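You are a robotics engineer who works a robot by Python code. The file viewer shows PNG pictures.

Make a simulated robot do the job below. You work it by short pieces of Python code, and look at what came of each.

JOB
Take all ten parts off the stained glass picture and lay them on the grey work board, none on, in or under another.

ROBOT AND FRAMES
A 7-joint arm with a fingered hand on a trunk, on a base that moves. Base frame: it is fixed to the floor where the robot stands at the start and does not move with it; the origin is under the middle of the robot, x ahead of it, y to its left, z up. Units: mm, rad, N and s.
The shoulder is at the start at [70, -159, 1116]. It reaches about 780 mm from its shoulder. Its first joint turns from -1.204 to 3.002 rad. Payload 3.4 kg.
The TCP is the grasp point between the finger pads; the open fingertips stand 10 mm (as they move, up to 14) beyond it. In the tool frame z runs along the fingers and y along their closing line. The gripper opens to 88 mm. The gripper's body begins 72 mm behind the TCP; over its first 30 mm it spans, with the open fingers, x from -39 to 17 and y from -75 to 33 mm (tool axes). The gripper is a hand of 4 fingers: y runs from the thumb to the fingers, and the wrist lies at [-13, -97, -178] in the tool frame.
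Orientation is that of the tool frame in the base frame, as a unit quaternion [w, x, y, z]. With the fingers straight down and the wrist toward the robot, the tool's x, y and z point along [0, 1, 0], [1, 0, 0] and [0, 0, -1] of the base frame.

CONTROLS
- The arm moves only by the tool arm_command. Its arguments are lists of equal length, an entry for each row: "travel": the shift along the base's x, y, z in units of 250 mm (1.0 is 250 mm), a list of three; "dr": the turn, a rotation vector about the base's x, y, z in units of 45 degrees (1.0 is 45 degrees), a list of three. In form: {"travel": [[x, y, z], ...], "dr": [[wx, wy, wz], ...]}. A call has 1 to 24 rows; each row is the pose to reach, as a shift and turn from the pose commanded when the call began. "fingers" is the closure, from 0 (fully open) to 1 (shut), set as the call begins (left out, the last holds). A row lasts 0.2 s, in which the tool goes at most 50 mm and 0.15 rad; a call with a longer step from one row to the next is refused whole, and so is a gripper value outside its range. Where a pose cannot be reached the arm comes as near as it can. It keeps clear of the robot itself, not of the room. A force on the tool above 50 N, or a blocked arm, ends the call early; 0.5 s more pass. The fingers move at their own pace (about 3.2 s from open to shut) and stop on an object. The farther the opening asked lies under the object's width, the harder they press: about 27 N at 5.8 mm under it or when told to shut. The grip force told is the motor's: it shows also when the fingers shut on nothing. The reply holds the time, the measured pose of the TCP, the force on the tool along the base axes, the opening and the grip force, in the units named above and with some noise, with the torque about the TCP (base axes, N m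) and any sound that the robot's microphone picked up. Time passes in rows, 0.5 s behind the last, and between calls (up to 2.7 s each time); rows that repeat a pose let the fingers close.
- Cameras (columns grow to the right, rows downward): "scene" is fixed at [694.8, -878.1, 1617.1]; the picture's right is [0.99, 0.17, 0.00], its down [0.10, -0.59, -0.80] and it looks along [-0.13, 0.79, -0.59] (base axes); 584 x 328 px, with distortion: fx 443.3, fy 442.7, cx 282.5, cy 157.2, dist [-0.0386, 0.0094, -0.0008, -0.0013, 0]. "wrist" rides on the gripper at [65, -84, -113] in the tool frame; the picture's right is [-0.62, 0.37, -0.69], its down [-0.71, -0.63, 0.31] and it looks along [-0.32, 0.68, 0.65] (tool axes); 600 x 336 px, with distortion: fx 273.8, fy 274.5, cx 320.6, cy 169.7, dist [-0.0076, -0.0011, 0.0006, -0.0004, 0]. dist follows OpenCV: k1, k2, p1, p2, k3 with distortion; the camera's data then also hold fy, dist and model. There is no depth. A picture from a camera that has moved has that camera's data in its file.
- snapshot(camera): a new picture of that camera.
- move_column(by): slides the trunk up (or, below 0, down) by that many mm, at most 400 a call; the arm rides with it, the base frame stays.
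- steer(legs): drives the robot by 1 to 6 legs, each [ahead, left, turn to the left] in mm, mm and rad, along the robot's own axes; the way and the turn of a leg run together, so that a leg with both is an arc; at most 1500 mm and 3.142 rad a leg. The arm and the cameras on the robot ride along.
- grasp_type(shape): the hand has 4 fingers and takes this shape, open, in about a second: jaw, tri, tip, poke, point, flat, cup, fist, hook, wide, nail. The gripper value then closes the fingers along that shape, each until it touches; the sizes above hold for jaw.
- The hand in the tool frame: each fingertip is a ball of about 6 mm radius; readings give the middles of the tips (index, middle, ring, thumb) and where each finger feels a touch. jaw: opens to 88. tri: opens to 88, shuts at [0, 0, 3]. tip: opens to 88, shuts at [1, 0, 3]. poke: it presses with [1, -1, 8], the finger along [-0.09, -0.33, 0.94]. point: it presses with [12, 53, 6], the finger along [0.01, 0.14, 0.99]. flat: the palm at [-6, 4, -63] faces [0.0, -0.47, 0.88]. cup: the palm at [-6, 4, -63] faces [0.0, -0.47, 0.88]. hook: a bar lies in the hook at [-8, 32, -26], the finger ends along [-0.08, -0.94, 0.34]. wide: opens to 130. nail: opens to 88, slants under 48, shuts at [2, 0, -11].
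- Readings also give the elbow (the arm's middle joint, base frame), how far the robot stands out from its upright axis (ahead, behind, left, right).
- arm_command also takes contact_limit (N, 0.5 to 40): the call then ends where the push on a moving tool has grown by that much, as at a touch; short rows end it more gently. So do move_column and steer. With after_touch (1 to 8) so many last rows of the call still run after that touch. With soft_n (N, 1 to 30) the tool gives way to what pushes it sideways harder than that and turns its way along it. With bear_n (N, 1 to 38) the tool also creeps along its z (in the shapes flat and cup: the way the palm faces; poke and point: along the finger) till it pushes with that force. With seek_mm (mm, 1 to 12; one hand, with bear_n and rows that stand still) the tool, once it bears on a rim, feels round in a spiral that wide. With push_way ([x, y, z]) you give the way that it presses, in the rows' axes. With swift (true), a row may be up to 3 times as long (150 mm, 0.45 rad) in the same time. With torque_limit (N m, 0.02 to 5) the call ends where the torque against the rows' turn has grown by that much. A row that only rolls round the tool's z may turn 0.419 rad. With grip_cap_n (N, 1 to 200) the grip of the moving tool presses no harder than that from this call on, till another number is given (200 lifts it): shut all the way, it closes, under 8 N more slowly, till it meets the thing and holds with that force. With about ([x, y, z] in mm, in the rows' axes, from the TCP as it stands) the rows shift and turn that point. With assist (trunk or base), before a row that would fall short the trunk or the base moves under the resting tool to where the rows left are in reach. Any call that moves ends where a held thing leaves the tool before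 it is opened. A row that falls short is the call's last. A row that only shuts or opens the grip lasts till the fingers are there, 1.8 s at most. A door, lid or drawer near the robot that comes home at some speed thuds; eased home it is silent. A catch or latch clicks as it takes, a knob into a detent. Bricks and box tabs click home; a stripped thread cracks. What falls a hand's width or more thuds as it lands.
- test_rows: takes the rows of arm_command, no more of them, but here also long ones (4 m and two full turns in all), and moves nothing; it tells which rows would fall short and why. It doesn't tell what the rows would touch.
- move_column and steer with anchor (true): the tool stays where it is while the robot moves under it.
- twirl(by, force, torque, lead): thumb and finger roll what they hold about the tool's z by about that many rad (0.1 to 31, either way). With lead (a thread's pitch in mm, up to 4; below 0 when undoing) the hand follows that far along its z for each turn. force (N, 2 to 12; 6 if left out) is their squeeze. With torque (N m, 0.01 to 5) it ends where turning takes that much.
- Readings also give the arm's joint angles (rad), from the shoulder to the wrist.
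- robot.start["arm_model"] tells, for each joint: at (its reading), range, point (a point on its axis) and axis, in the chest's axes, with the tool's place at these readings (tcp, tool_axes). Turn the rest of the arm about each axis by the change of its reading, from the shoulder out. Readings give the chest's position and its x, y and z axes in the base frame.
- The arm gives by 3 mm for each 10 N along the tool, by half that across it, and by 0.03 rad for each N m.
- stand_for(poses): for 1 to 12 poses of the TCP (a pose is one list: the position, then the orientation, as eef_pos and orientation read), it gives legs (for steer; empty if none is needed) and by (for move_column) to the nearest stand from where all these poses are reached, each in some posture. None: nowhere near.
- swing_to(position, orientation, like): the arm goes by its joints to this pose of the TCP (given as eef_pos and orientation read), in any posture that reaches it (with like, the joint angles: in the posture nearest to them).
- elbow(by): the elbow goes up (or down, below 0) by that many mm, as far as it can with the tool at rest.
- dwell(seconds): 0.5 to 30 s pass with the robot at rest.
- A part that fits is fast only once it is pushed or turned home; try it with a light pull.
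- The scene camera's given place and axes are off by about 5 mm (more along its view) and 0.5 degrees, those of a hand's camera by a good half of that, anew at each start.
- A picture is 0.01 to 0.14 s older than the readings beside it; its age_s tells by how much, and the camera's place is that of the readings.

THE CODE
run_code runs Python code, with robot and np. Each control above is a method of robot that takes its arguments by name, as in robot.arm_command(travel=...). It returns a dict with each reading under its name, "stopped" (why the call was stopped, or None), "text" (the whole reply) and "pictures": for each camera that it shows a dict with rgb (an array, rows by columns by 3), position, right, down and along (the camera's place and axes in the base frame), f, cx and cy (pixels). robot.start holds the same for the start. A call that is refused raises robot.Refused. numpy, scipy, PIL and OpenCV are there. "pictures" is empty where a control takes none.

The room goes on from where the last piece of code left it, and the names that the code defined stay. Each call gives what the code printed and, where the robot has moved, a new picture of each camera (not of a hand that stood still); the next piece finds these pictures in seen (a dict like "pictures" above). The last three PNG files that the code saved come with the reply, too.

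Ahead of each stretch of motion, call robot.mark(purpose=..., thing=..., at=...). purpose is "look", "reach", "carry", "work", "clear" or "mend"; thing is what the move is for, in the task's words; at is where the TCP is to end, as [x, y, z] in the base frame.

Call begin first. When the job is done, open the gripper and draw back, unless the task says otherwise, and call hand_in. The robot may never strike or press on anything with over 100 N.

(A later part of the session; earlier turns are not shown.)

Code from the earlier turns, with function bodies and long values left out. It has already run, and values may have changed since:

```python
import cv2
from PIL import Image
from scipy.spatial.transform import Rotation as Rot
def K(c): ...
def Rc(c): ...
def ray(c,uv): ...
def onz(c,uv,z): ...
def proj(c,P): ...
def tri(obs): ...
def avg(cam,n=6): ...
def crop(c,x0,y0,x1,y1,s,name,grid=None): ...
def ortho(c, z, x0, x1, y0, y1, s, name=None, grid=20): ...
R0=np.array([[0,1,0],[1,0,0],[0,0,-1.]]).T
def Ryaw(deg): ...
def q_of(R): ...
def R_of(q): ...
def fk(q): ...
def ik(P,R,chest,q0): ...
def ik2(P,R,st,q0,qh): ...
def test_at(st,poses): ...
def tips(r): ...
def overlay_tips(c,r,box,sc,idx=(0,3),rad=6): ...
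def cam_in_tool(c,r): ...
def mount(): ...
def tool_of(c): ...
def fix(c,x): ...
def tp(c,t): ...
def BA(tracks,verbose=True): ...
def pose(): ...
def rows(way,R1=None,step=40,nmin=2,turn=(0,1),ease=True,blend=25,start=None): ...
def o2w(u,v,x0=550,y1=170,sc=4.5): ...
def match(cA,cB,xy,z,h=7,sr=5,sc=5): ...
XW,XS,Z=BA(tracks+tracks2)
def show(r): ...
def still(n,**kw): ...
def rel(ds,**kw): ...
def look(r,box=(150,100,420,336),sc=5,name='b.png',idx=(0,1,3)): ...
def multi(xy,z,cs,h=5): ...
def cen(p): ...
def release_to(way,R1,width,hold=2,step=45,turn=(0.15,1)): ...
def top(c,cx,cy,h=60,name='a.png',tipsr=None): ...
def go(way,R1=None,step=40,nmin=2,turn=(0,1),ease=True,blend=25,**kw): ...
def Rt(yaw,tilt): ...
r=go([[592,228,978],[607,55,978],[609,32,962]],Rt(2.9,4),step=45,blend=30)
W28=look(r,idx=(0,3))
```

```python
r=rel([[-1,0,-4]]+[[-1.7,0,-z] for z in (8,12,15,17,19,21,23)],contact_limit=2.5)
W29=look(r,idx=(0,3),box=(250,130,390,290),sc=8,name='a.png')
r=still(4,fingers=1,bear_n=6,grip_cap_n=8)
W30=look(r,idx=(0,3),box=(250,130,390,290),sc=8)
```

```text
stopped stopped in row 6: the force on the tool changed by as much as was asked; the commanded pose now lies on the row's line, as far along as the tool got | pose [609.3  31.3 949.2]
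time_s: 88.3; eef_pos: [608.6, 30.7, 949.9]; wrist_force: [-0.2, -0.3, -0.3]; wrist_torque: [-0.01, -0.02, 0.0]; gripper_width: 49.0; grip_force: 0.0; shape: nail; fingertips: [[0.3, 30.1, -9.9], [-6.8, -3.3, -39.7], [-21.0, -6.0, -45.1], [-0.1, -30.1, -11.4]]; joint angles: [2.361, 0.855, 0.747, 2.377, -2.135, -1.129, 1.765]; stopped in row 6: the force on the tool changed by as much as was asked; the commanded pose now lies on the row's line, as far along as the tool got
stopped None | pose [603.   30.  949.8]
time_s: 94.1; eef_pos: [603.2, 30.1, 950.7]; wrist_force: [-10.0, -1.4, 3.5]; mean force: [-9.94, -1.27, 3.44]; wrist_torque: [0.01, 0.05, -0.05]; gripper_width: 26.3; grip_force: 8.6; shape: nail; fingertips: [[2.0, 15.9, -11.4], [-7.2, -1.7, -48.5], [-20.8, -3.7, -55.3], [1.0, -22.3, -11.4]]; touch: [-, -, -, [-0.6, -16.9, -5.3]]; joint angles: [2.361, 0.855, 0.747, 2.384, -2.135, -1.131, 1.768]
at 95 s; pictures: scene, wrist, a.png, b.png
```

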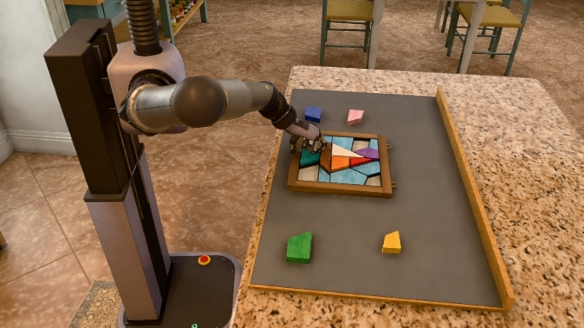

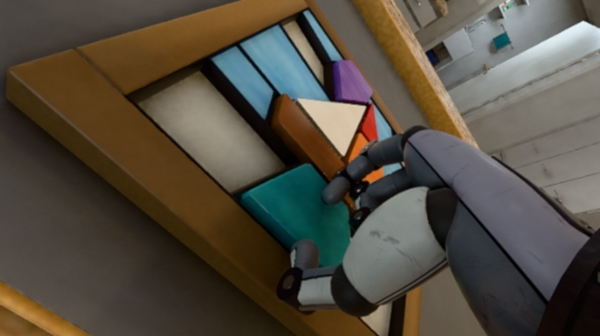

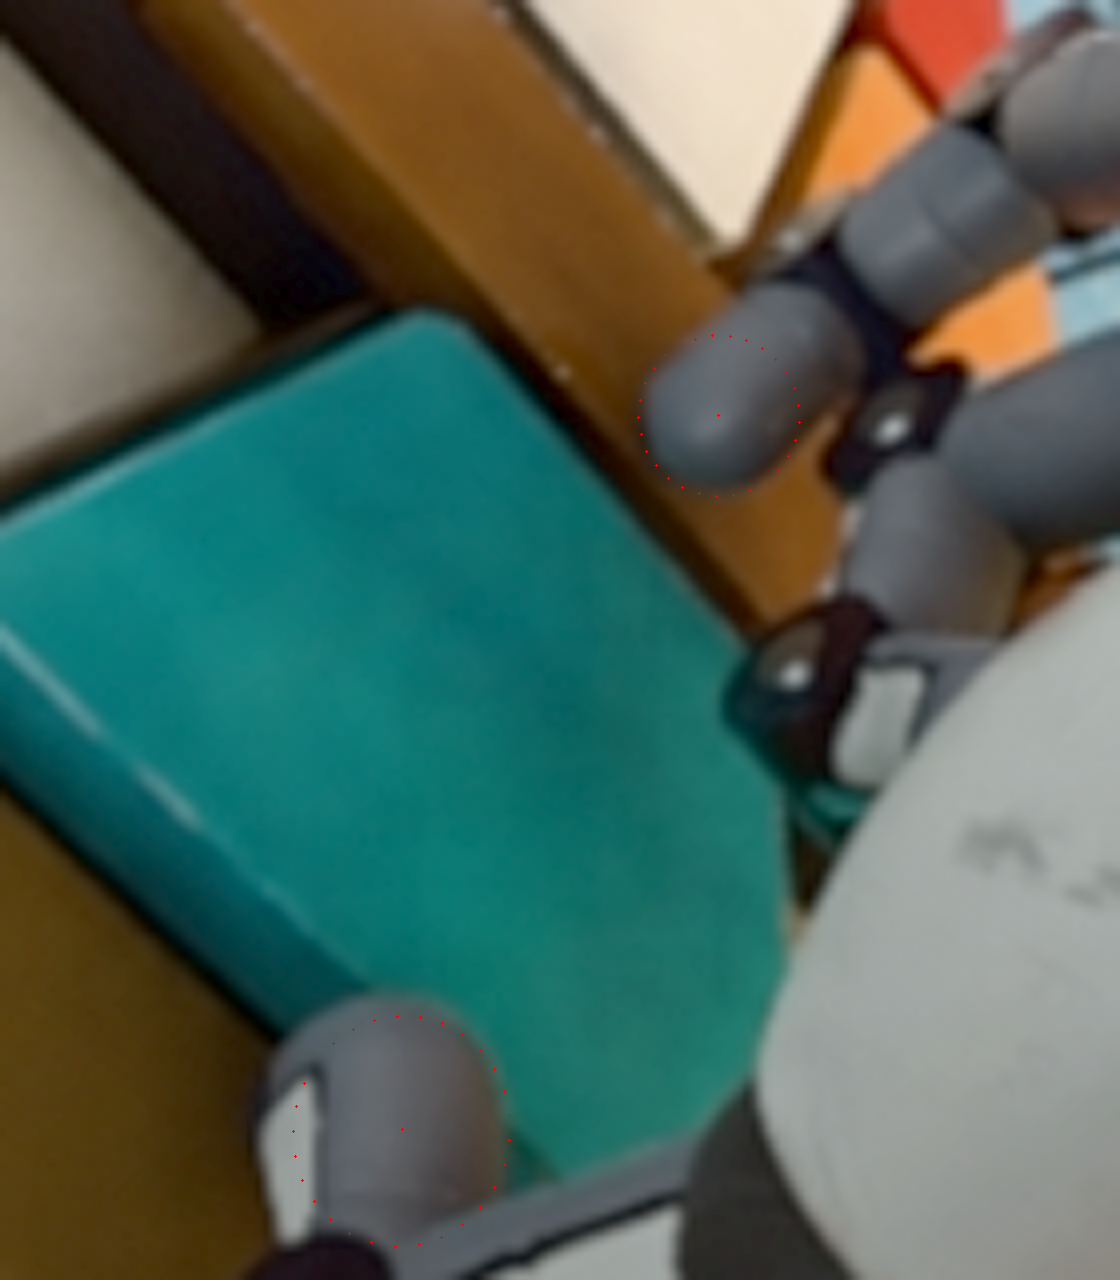

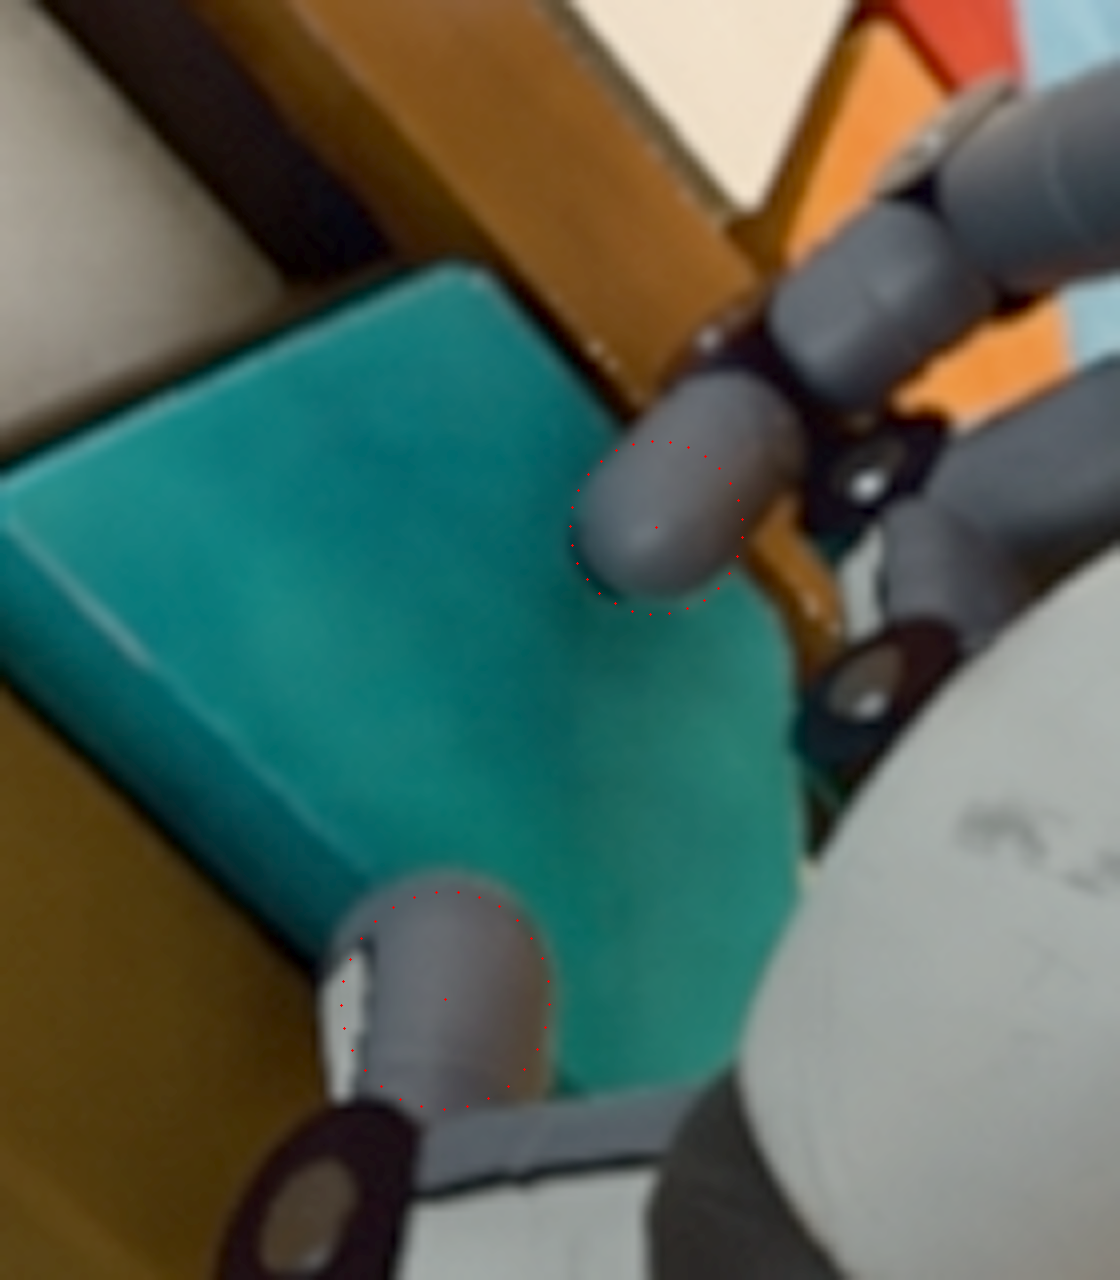

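```python
robot.mark(purpose='mend',thing='teal part',at=[608,31,947])
r=rel([[0,0,1],[0,0,2],[0,0,2],[0,0,2]],fingers=1-47/88)
W31=look(r,idx=(0,3),box=(250,130,390,290),sc=8)
top(W31,615,30,tipsr=r)
print(r['chest position'],r['robot x, y, heading'])
```

```text
stopped None | pose [609.5  30.8 950.1]
time_s: 95.7; eef_pos: [608.2, 31.3, 950.2]; wrist_force: [0.1, -0.8, 0.1]; mean force: [0.02, 0.02, 0.24]; wrist_torque: [-0.01, -0.03, 0.0]; gripper_width: 47.6; grip_force: 0.0; shape: nail; fingertips: [[0.1, 29.7, -11.6], [-6.7, -4.2, -40.0], [-21.7, -6.3, -47.3], [0.2, -31.0, -10.7]]; joint angles: [2.363, 0.853, 0.749, 2.377, -2.131, -1.131, 1.765]
[151.5, 58.4, 1117.9] [148.3, 62.3, 0.204]
at 96 s; pictures: scene, wrist, b.png, a.png
```

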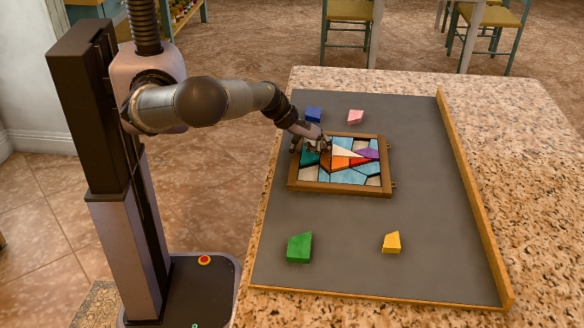

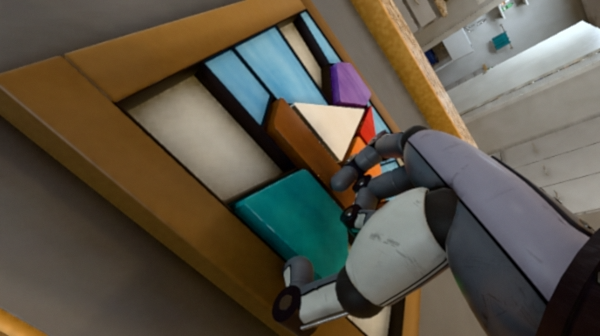

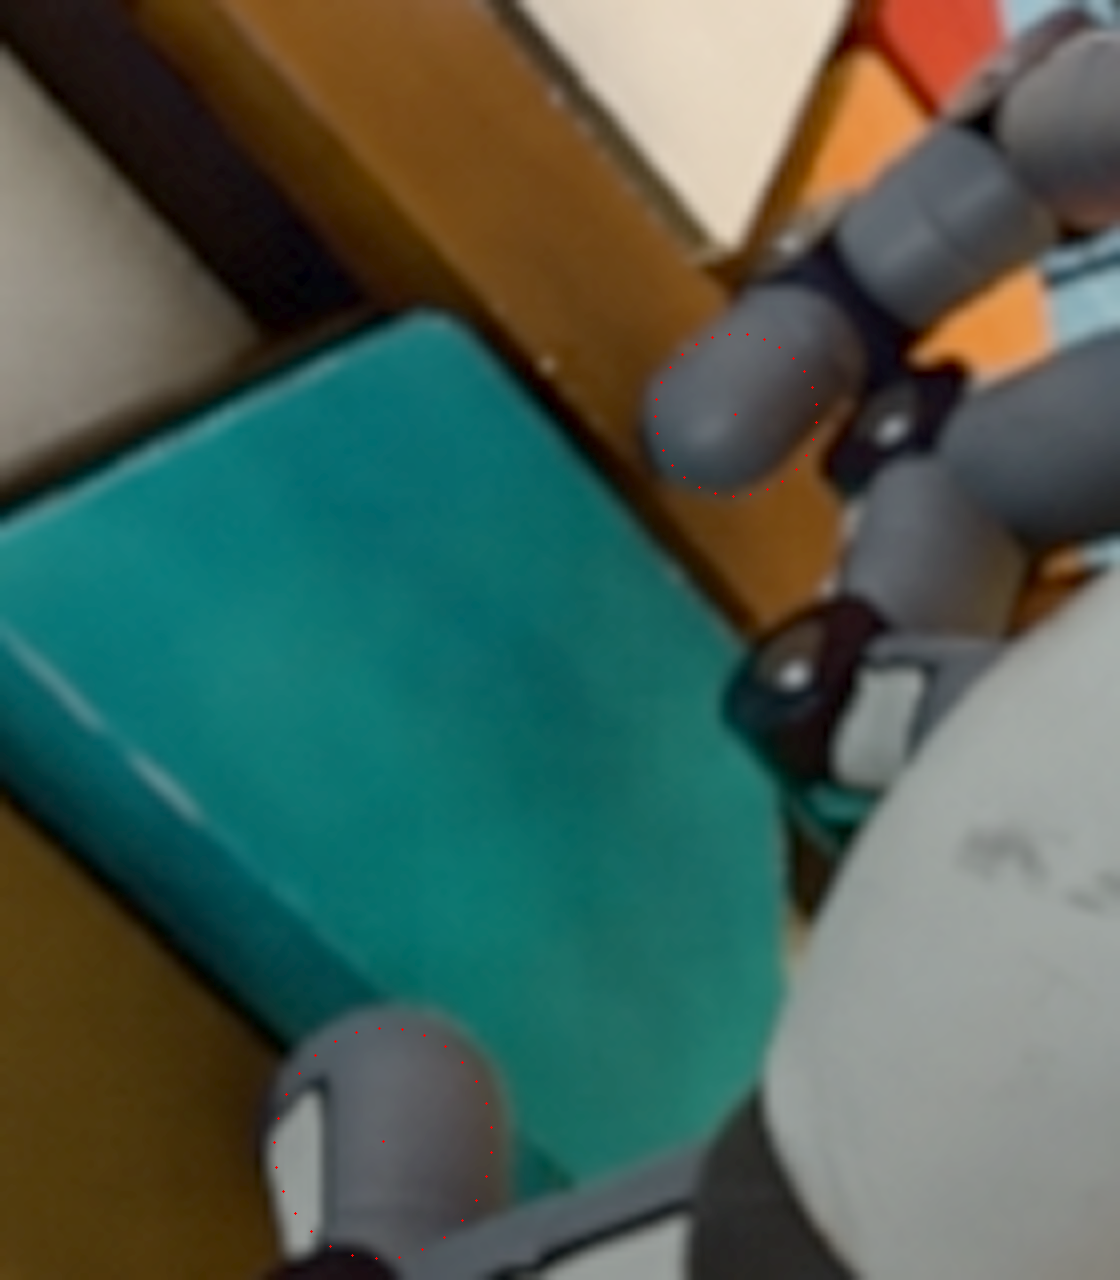

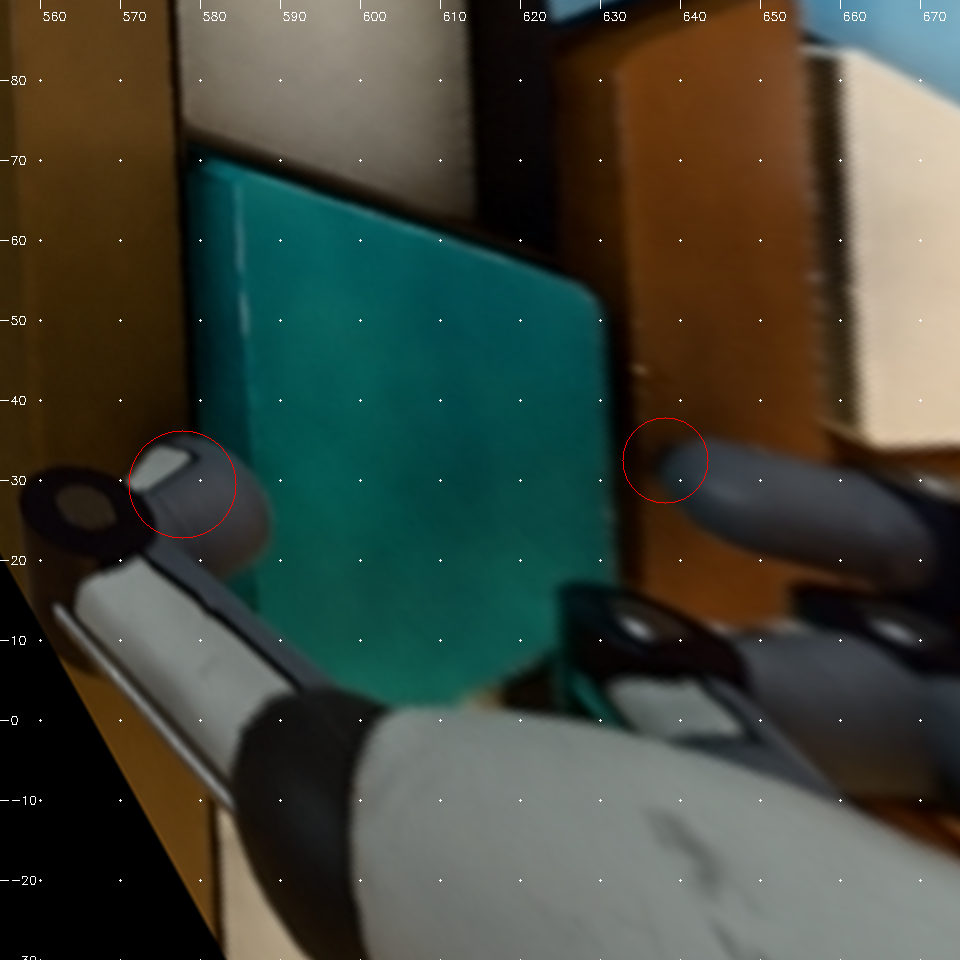

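```python
r=rel([[-2,0.5,0]]*6,bear_n=7)
W32=look(r,idx=(0,3),box=(250,130,390,290),sc=8)
top(W32,615,30,tipsr=r)
```

```text
stopped None | pose [607.   31.5 946.9]
time_s: 97.2; eef_pos: [606.4, 31.0, 948.5]; wrist_force: [-0.4, -1.0, 7.6]; mean force: [-0.42, -0.19, 5.87]; wrist_torque: [0.02, -0.18, 0.0]; gripper_width: 46.1; grip_force: 0.1; shape: nail; fingertips: [[0.1, 29.7, -11.6], [-6.7, -4.2, -40.0], [-21.7, -6.3, -47.3], [0.4, -29.6, -10.7]]; touch: [[2.8, 29.0, -4.0], -, -, [-3.5, -26.0, -4.0]]; joint angles: [2.354, 0.852, 0.745, 2.384, -2.15, -1.133, 1.782]
at 97 s; pictures: scene, wrist, b.png, a.png
```

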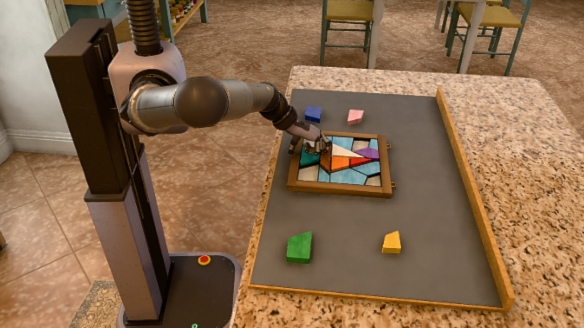

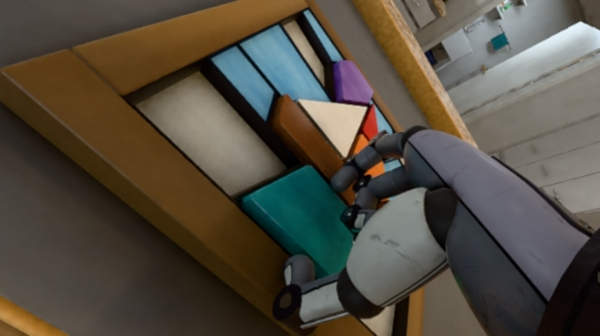

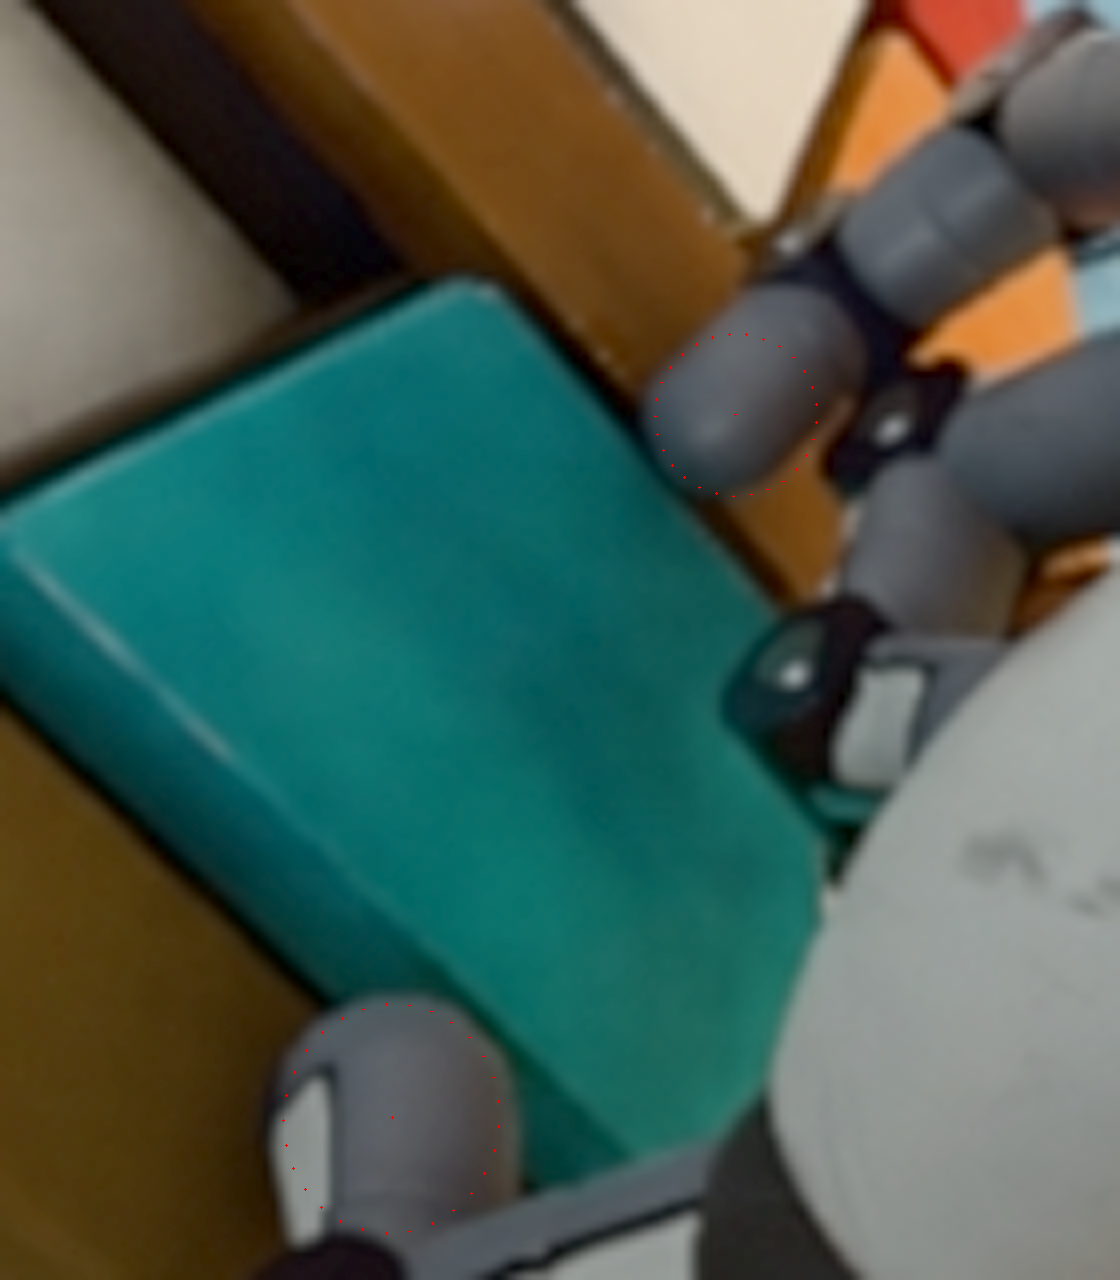

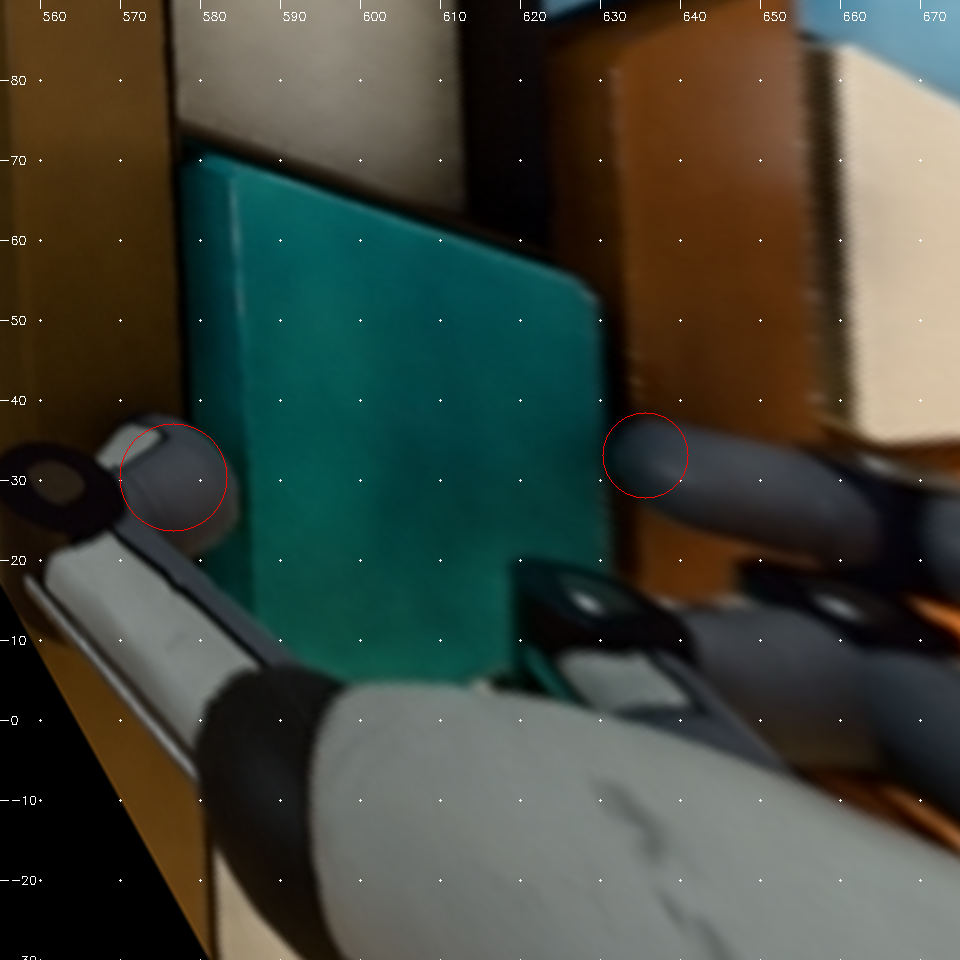

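```python
r=still(4,fingers=1-40/88,bear_n=7,grip_cap_n=8)
W33=look(r,idx=(0,3),box=(250,130,390,290),sc=8)
```

```text
stopped None | pose [608.1  31.1 946.9]
time_s: 98.8; eef_pos: [606.8, 30.7, 947.4]; wrist_force: [1.4, -0.3, 6.7]; mean force: [1.11, -0.76, 6.07]; wrist_torque: [0.04, -0.2, -0.03]; gripper_width: 41.5; grip_force: 7.0; shape: nail; fingertips: [[1.1, 27.2, -10.8], [-6.8, -2.2, -48.6], [-20.6, -5.7, -53.6], [-0.1, -25.3, -11.4]]; touch: [[-0.5, 26.3, -6.0], -, -, [0.5, -21.7, -9.2]]; joint angles: [2.353, 0.852, 0.742, 2.386, -2.161, -1.133, 1.787]
at 99 s; pictures: scene, wrist, b.png
```

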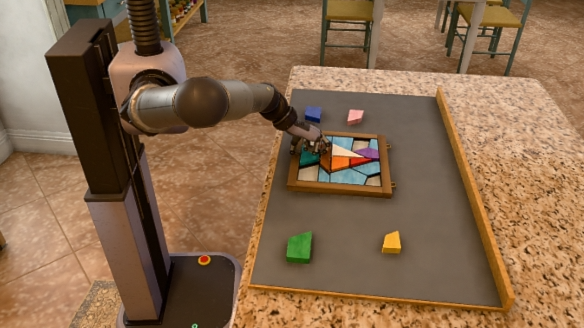

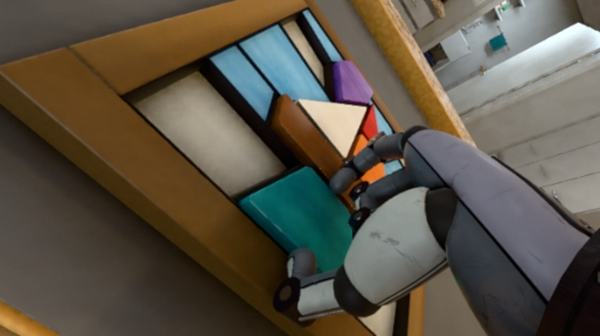

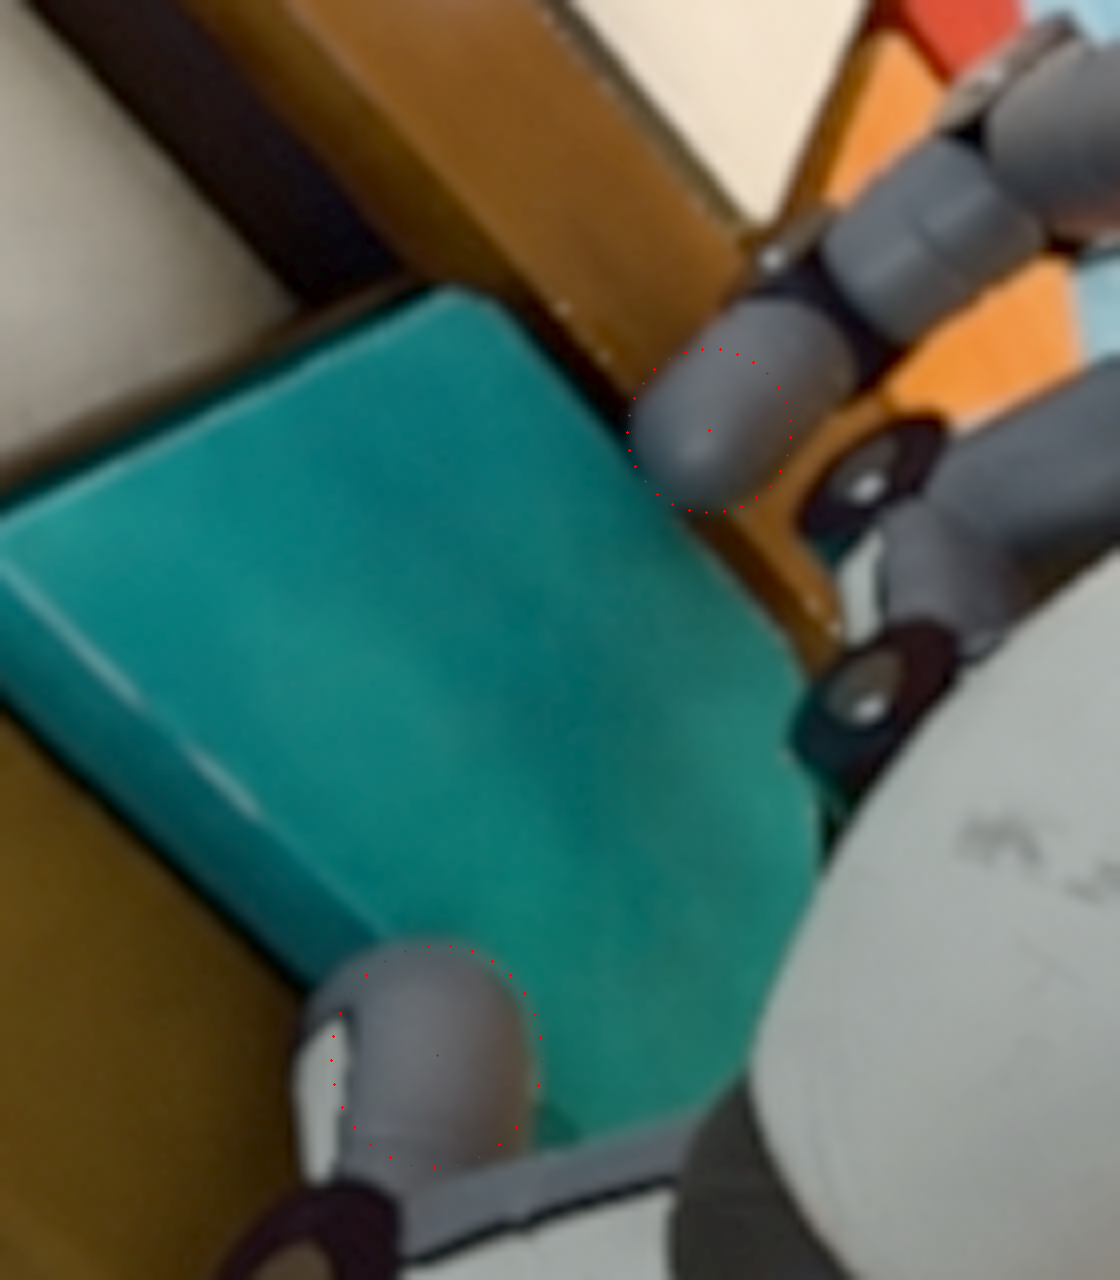

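```python
r=still(2,fingers=1-35/88,bear_n=7,grip_cap_n=10)
robot.mark(purpose='carry',thing='teal part',at=[600,-165,942])
r=rel([[0,0,z] for z in (2,4,6,8,10)])
W34=look(r,idx=(0,3))
```

```text
stopped None | pose [608.2  31.2 947. ]
time_s: 99.4; eef_pos: [606.9, 30.7, 947.5]; wrist_force: [0.9, -0.1, 7.5]; mean force: [1.56, -0.01, 6.73]; wrist_torque: [0.03, -0.19, 0.03]; gripper_width: 41.5; grip_force: 10.0; shape: nail; fingertips: [[1.1, 25.1, -10.9], [-6.8, -2.2, -48.6], [-20.8, -4.1, -54.9], [-0.1, -25.3, -11.4]]; touch: [[-0.9, 25.9, -5.3], -, -, [-0.5, -22.0, -8.3]]; joint angles: [2.353, 0.852, 0.742, 2.386, -2.161, -1.133, 1.787]
stopped None | pose [608.6  31.1 953.9]
time_s: 101.4; eef_pos: [606.6, 31.7, 954.0]; wrist_force: [0.3, -0.2, -1.2]; wrist_torque: [0.02, 0.01, 0.0]; gripper_width: 40.1; grip_force: 9.9; shape: nail; fingertips: [[1.2, 26.1, -9.7], [-6.8, -2.2, -48.6], [-20.8, -4.1, -54.9], [0.1, -27.8, -11.2]]; touch: [[-2.9, 23.1, -5.2], -, -, [-3.2, -23.3, -3.9]]; joint angles: [2.375, 0.853, 0.75, 2.384, -2.119, -1.133, 1.761]
at 101 s; pictures: scene, wrist, b.png
```

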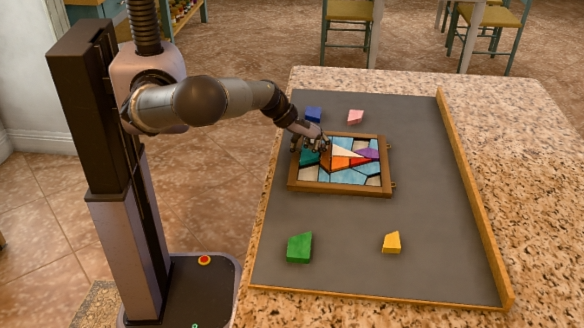

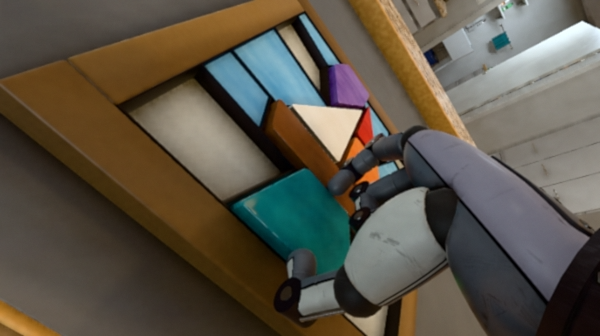

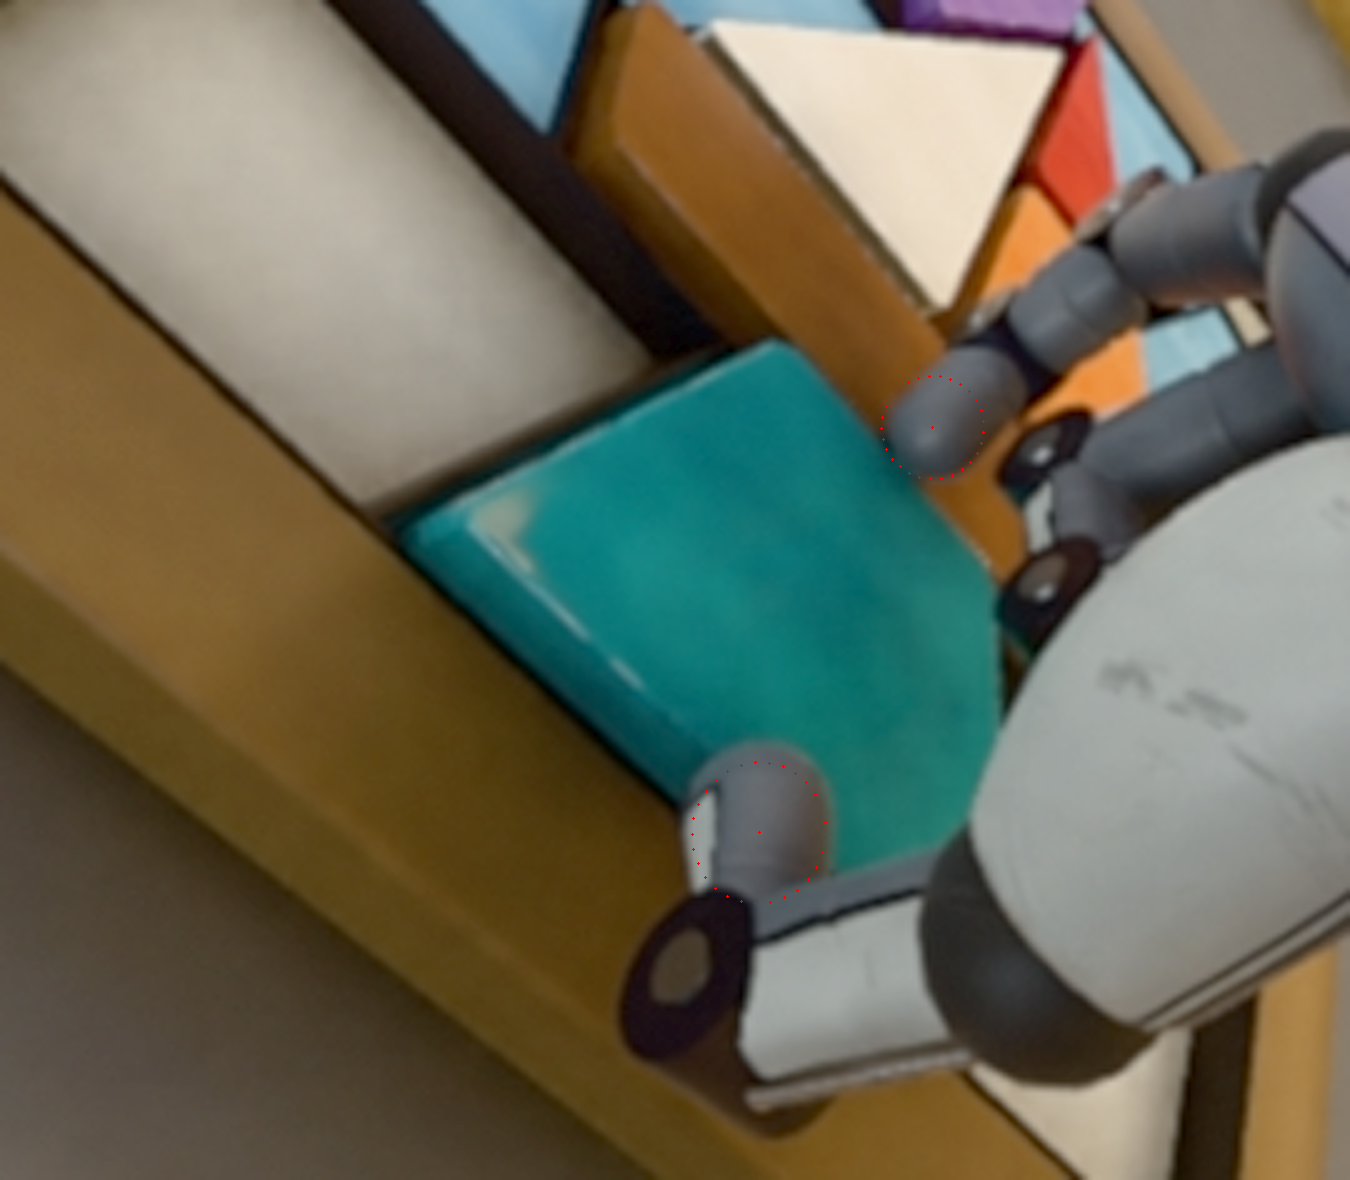

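```python
def lift_level(R1,zs=(2.5,5,8,12,17,22),nturn=3):
    P,R=pose();rv=Rot.from_matrix(R1@R.T).as_rotvec()/(np.pi/4)
    r=robot.arm_command(travel=[[0,0,z/250] for z in zs],dr=[(rv*min(1,(i+1)/nturn)).tolist() for i in range(len(zs))],about=[0,0,5]);show(r);return r
r=lift_level(Rt(2.9,-1))
W35=look(r,idx=(0,3))
crop(avg('scene',4),275,115,355,190,12,'c.png',10)
```

```text
stopped stopped in row 5: the held thing left the tool; the commanded pose is now the measured one | pose [607.3  33.4 970.3]
time_s: 102.6; eef_pos: [605.2, 32.1, 971.1]; wrist_force: [1.3, -1.0, -0.6]; wrist_torque: [0.05, -0.01, -0.02]; gripper_width: 35.0; grip_force: 0.1; shape: nail; fingertips: [[1.0, 23.2, -10.7], [-7.0, -3.1, -41.5], [-20.3, -6.5, -48.2], [1.1, -23.3, -11.9]]; joint angles: [2.419, 0.857, 0.782, 2.318, -1.909, -1.11, 1.62]; stopped in row 5: the held thing left the tool; the commanded pose is now the measured one
at 103 s; pictures: scene, wrist, b.png, c.png
```

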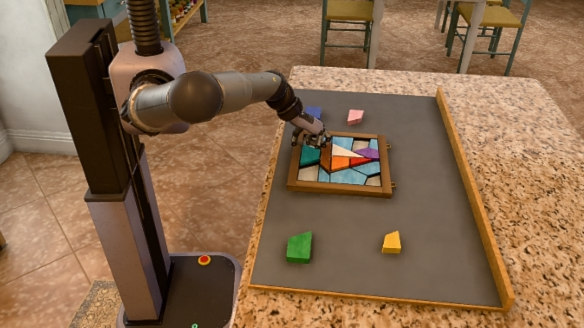

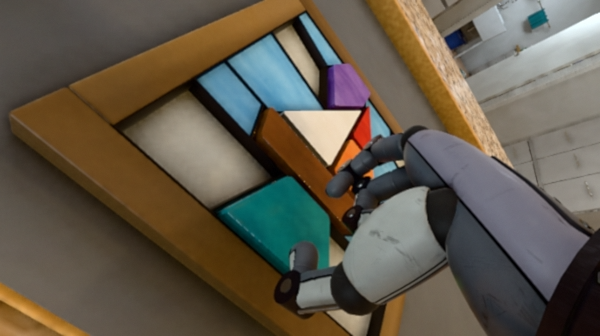

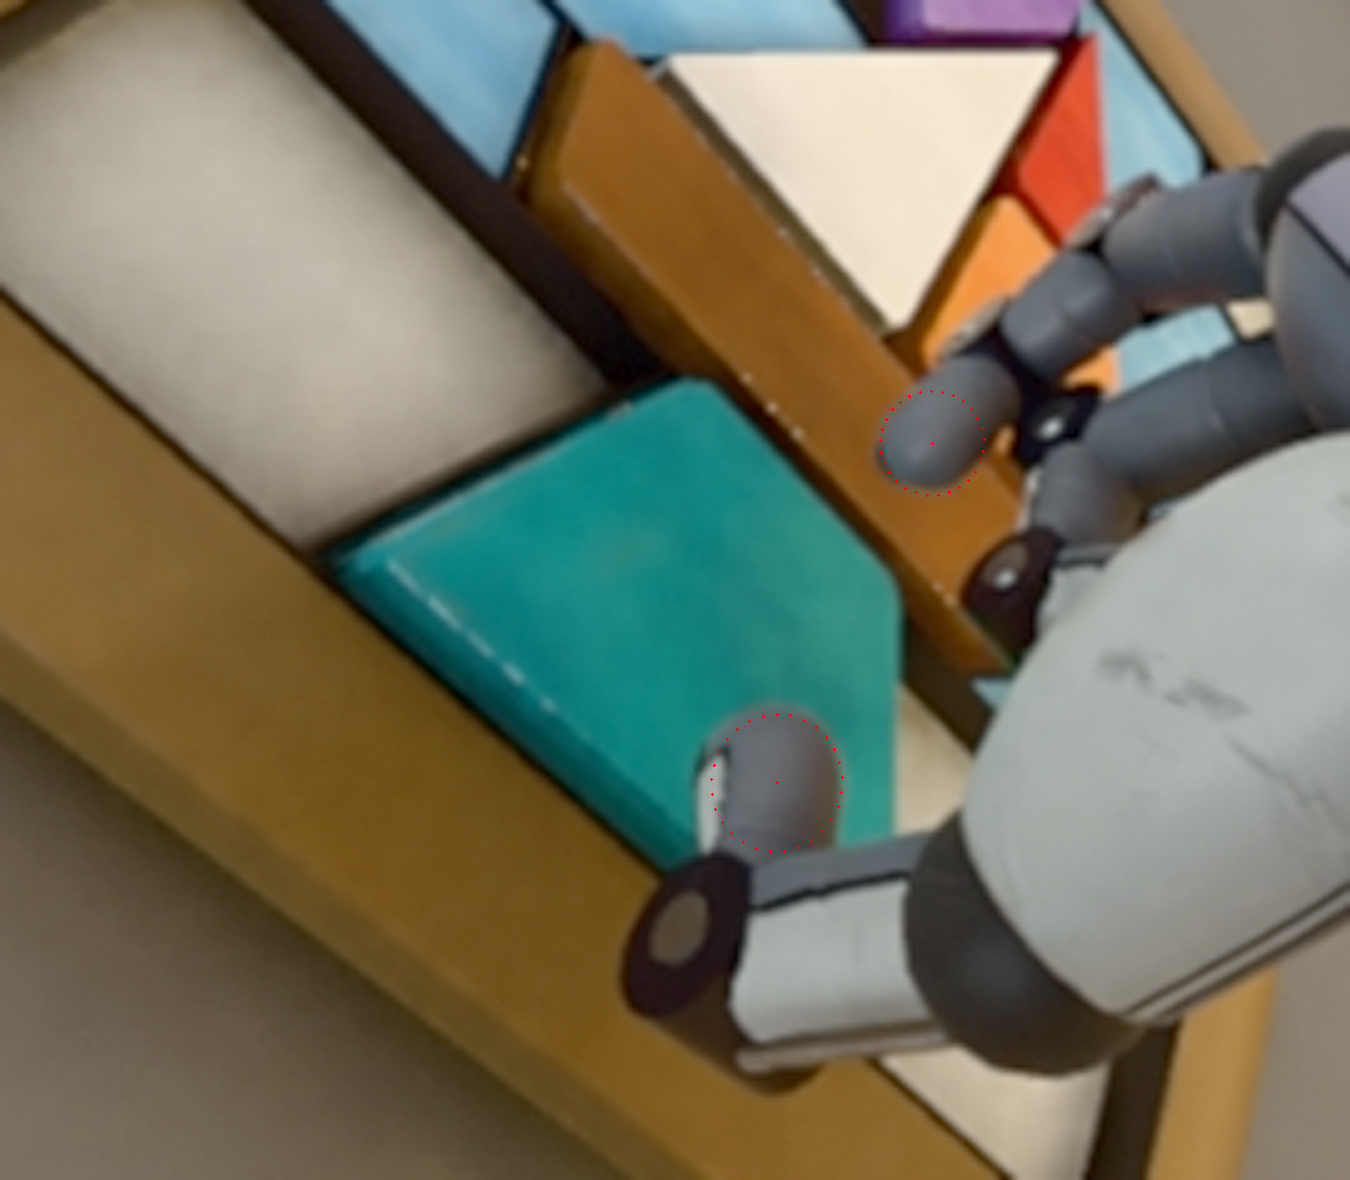

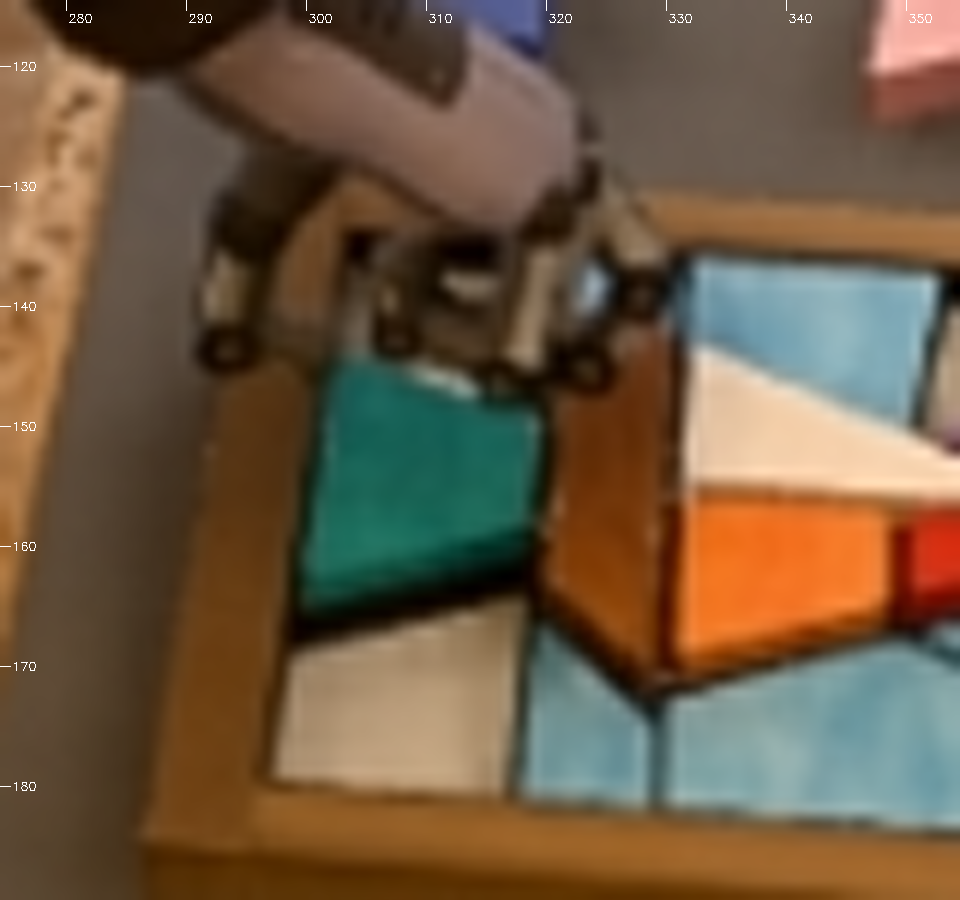

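```python
def Rt(yaw,tilt=0,roll=0): return Rot.from_euler('ZYX',[yaw,-tilt,roll],degrees=True).as_matrix()@R0
def top(c,cx,cy,h=60,name='a.png',tipsr=None):
    sc=480/h
    im=ortho(fix(c,XW),955.3,cx-h,cx+h,cy-h,cy+h,sc,None,10)
    im=np.clip(255*(im/255.)**0.7,0,255).astype(np.uint8)
    if tipsr is not None:
        w=tipsr['gripper_width']/2
        for t,rad in (([.7,w+5.7,-10.5],5.4),([.3,-w-6.6,-11.2],6.8),([-2.9,w+2.7,-5.2],.4),([2.9,w+4.6,-4.2],.4),([-2.8,-w-2.4,-3.9],.4)):
            p=tp(c,t);cv2.circle(im,(int((p[0]-cx+h)*sc),int((cy+h-p[1])*sc)),int(rad*sc),(255,0,0) if rad>1 else (255,255,0),1 if rad>1 else -1)
            print(p.round(1),end=' ')
        print()
    Image.fromarray(im).save(name)
robot.mark(purpose='mend',thing='teal part',at=[608,34,950])
r=go([[608.5,34,957]],Rt(2.9,0,12),step=6,nmin=4,fingers=1-45/88)
W36=look(r,idx=(0,3),box=(250,130,390,290),sc=8)
top(W36,615,30,50,tipsr=r)
```

```text
stopped None | pose [607.   31.9 954.7]
time_s: 104.6; eef_pos: [605.9, 32.4, 955.9]; wrist_force: [-0.9, -0.2, -0.1]; wrist_torque: [-0.01, 0.0, 0.03]; gripper_width: 45.1; grip_force: 0.1; shape: nail; fingertips: [[0.6, 27.8, -11.8], [-5.9, -3.2, -39.8], [-20.9, -5.9, -47.0], [1.2, -29.0, -10.9]]; joint angles: [2.384, 1.031, 0.731, 2.372, -2.072, -0.965, 1.688]
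[635.2  31.8 965.2] [577.9  28.5 965.6] [632.4  29.2 959.2] [634.   35.2 959.5] [582.2  27.2 957.9]
at 105 s; pictures: scene, wrist, b.png, a.png
```

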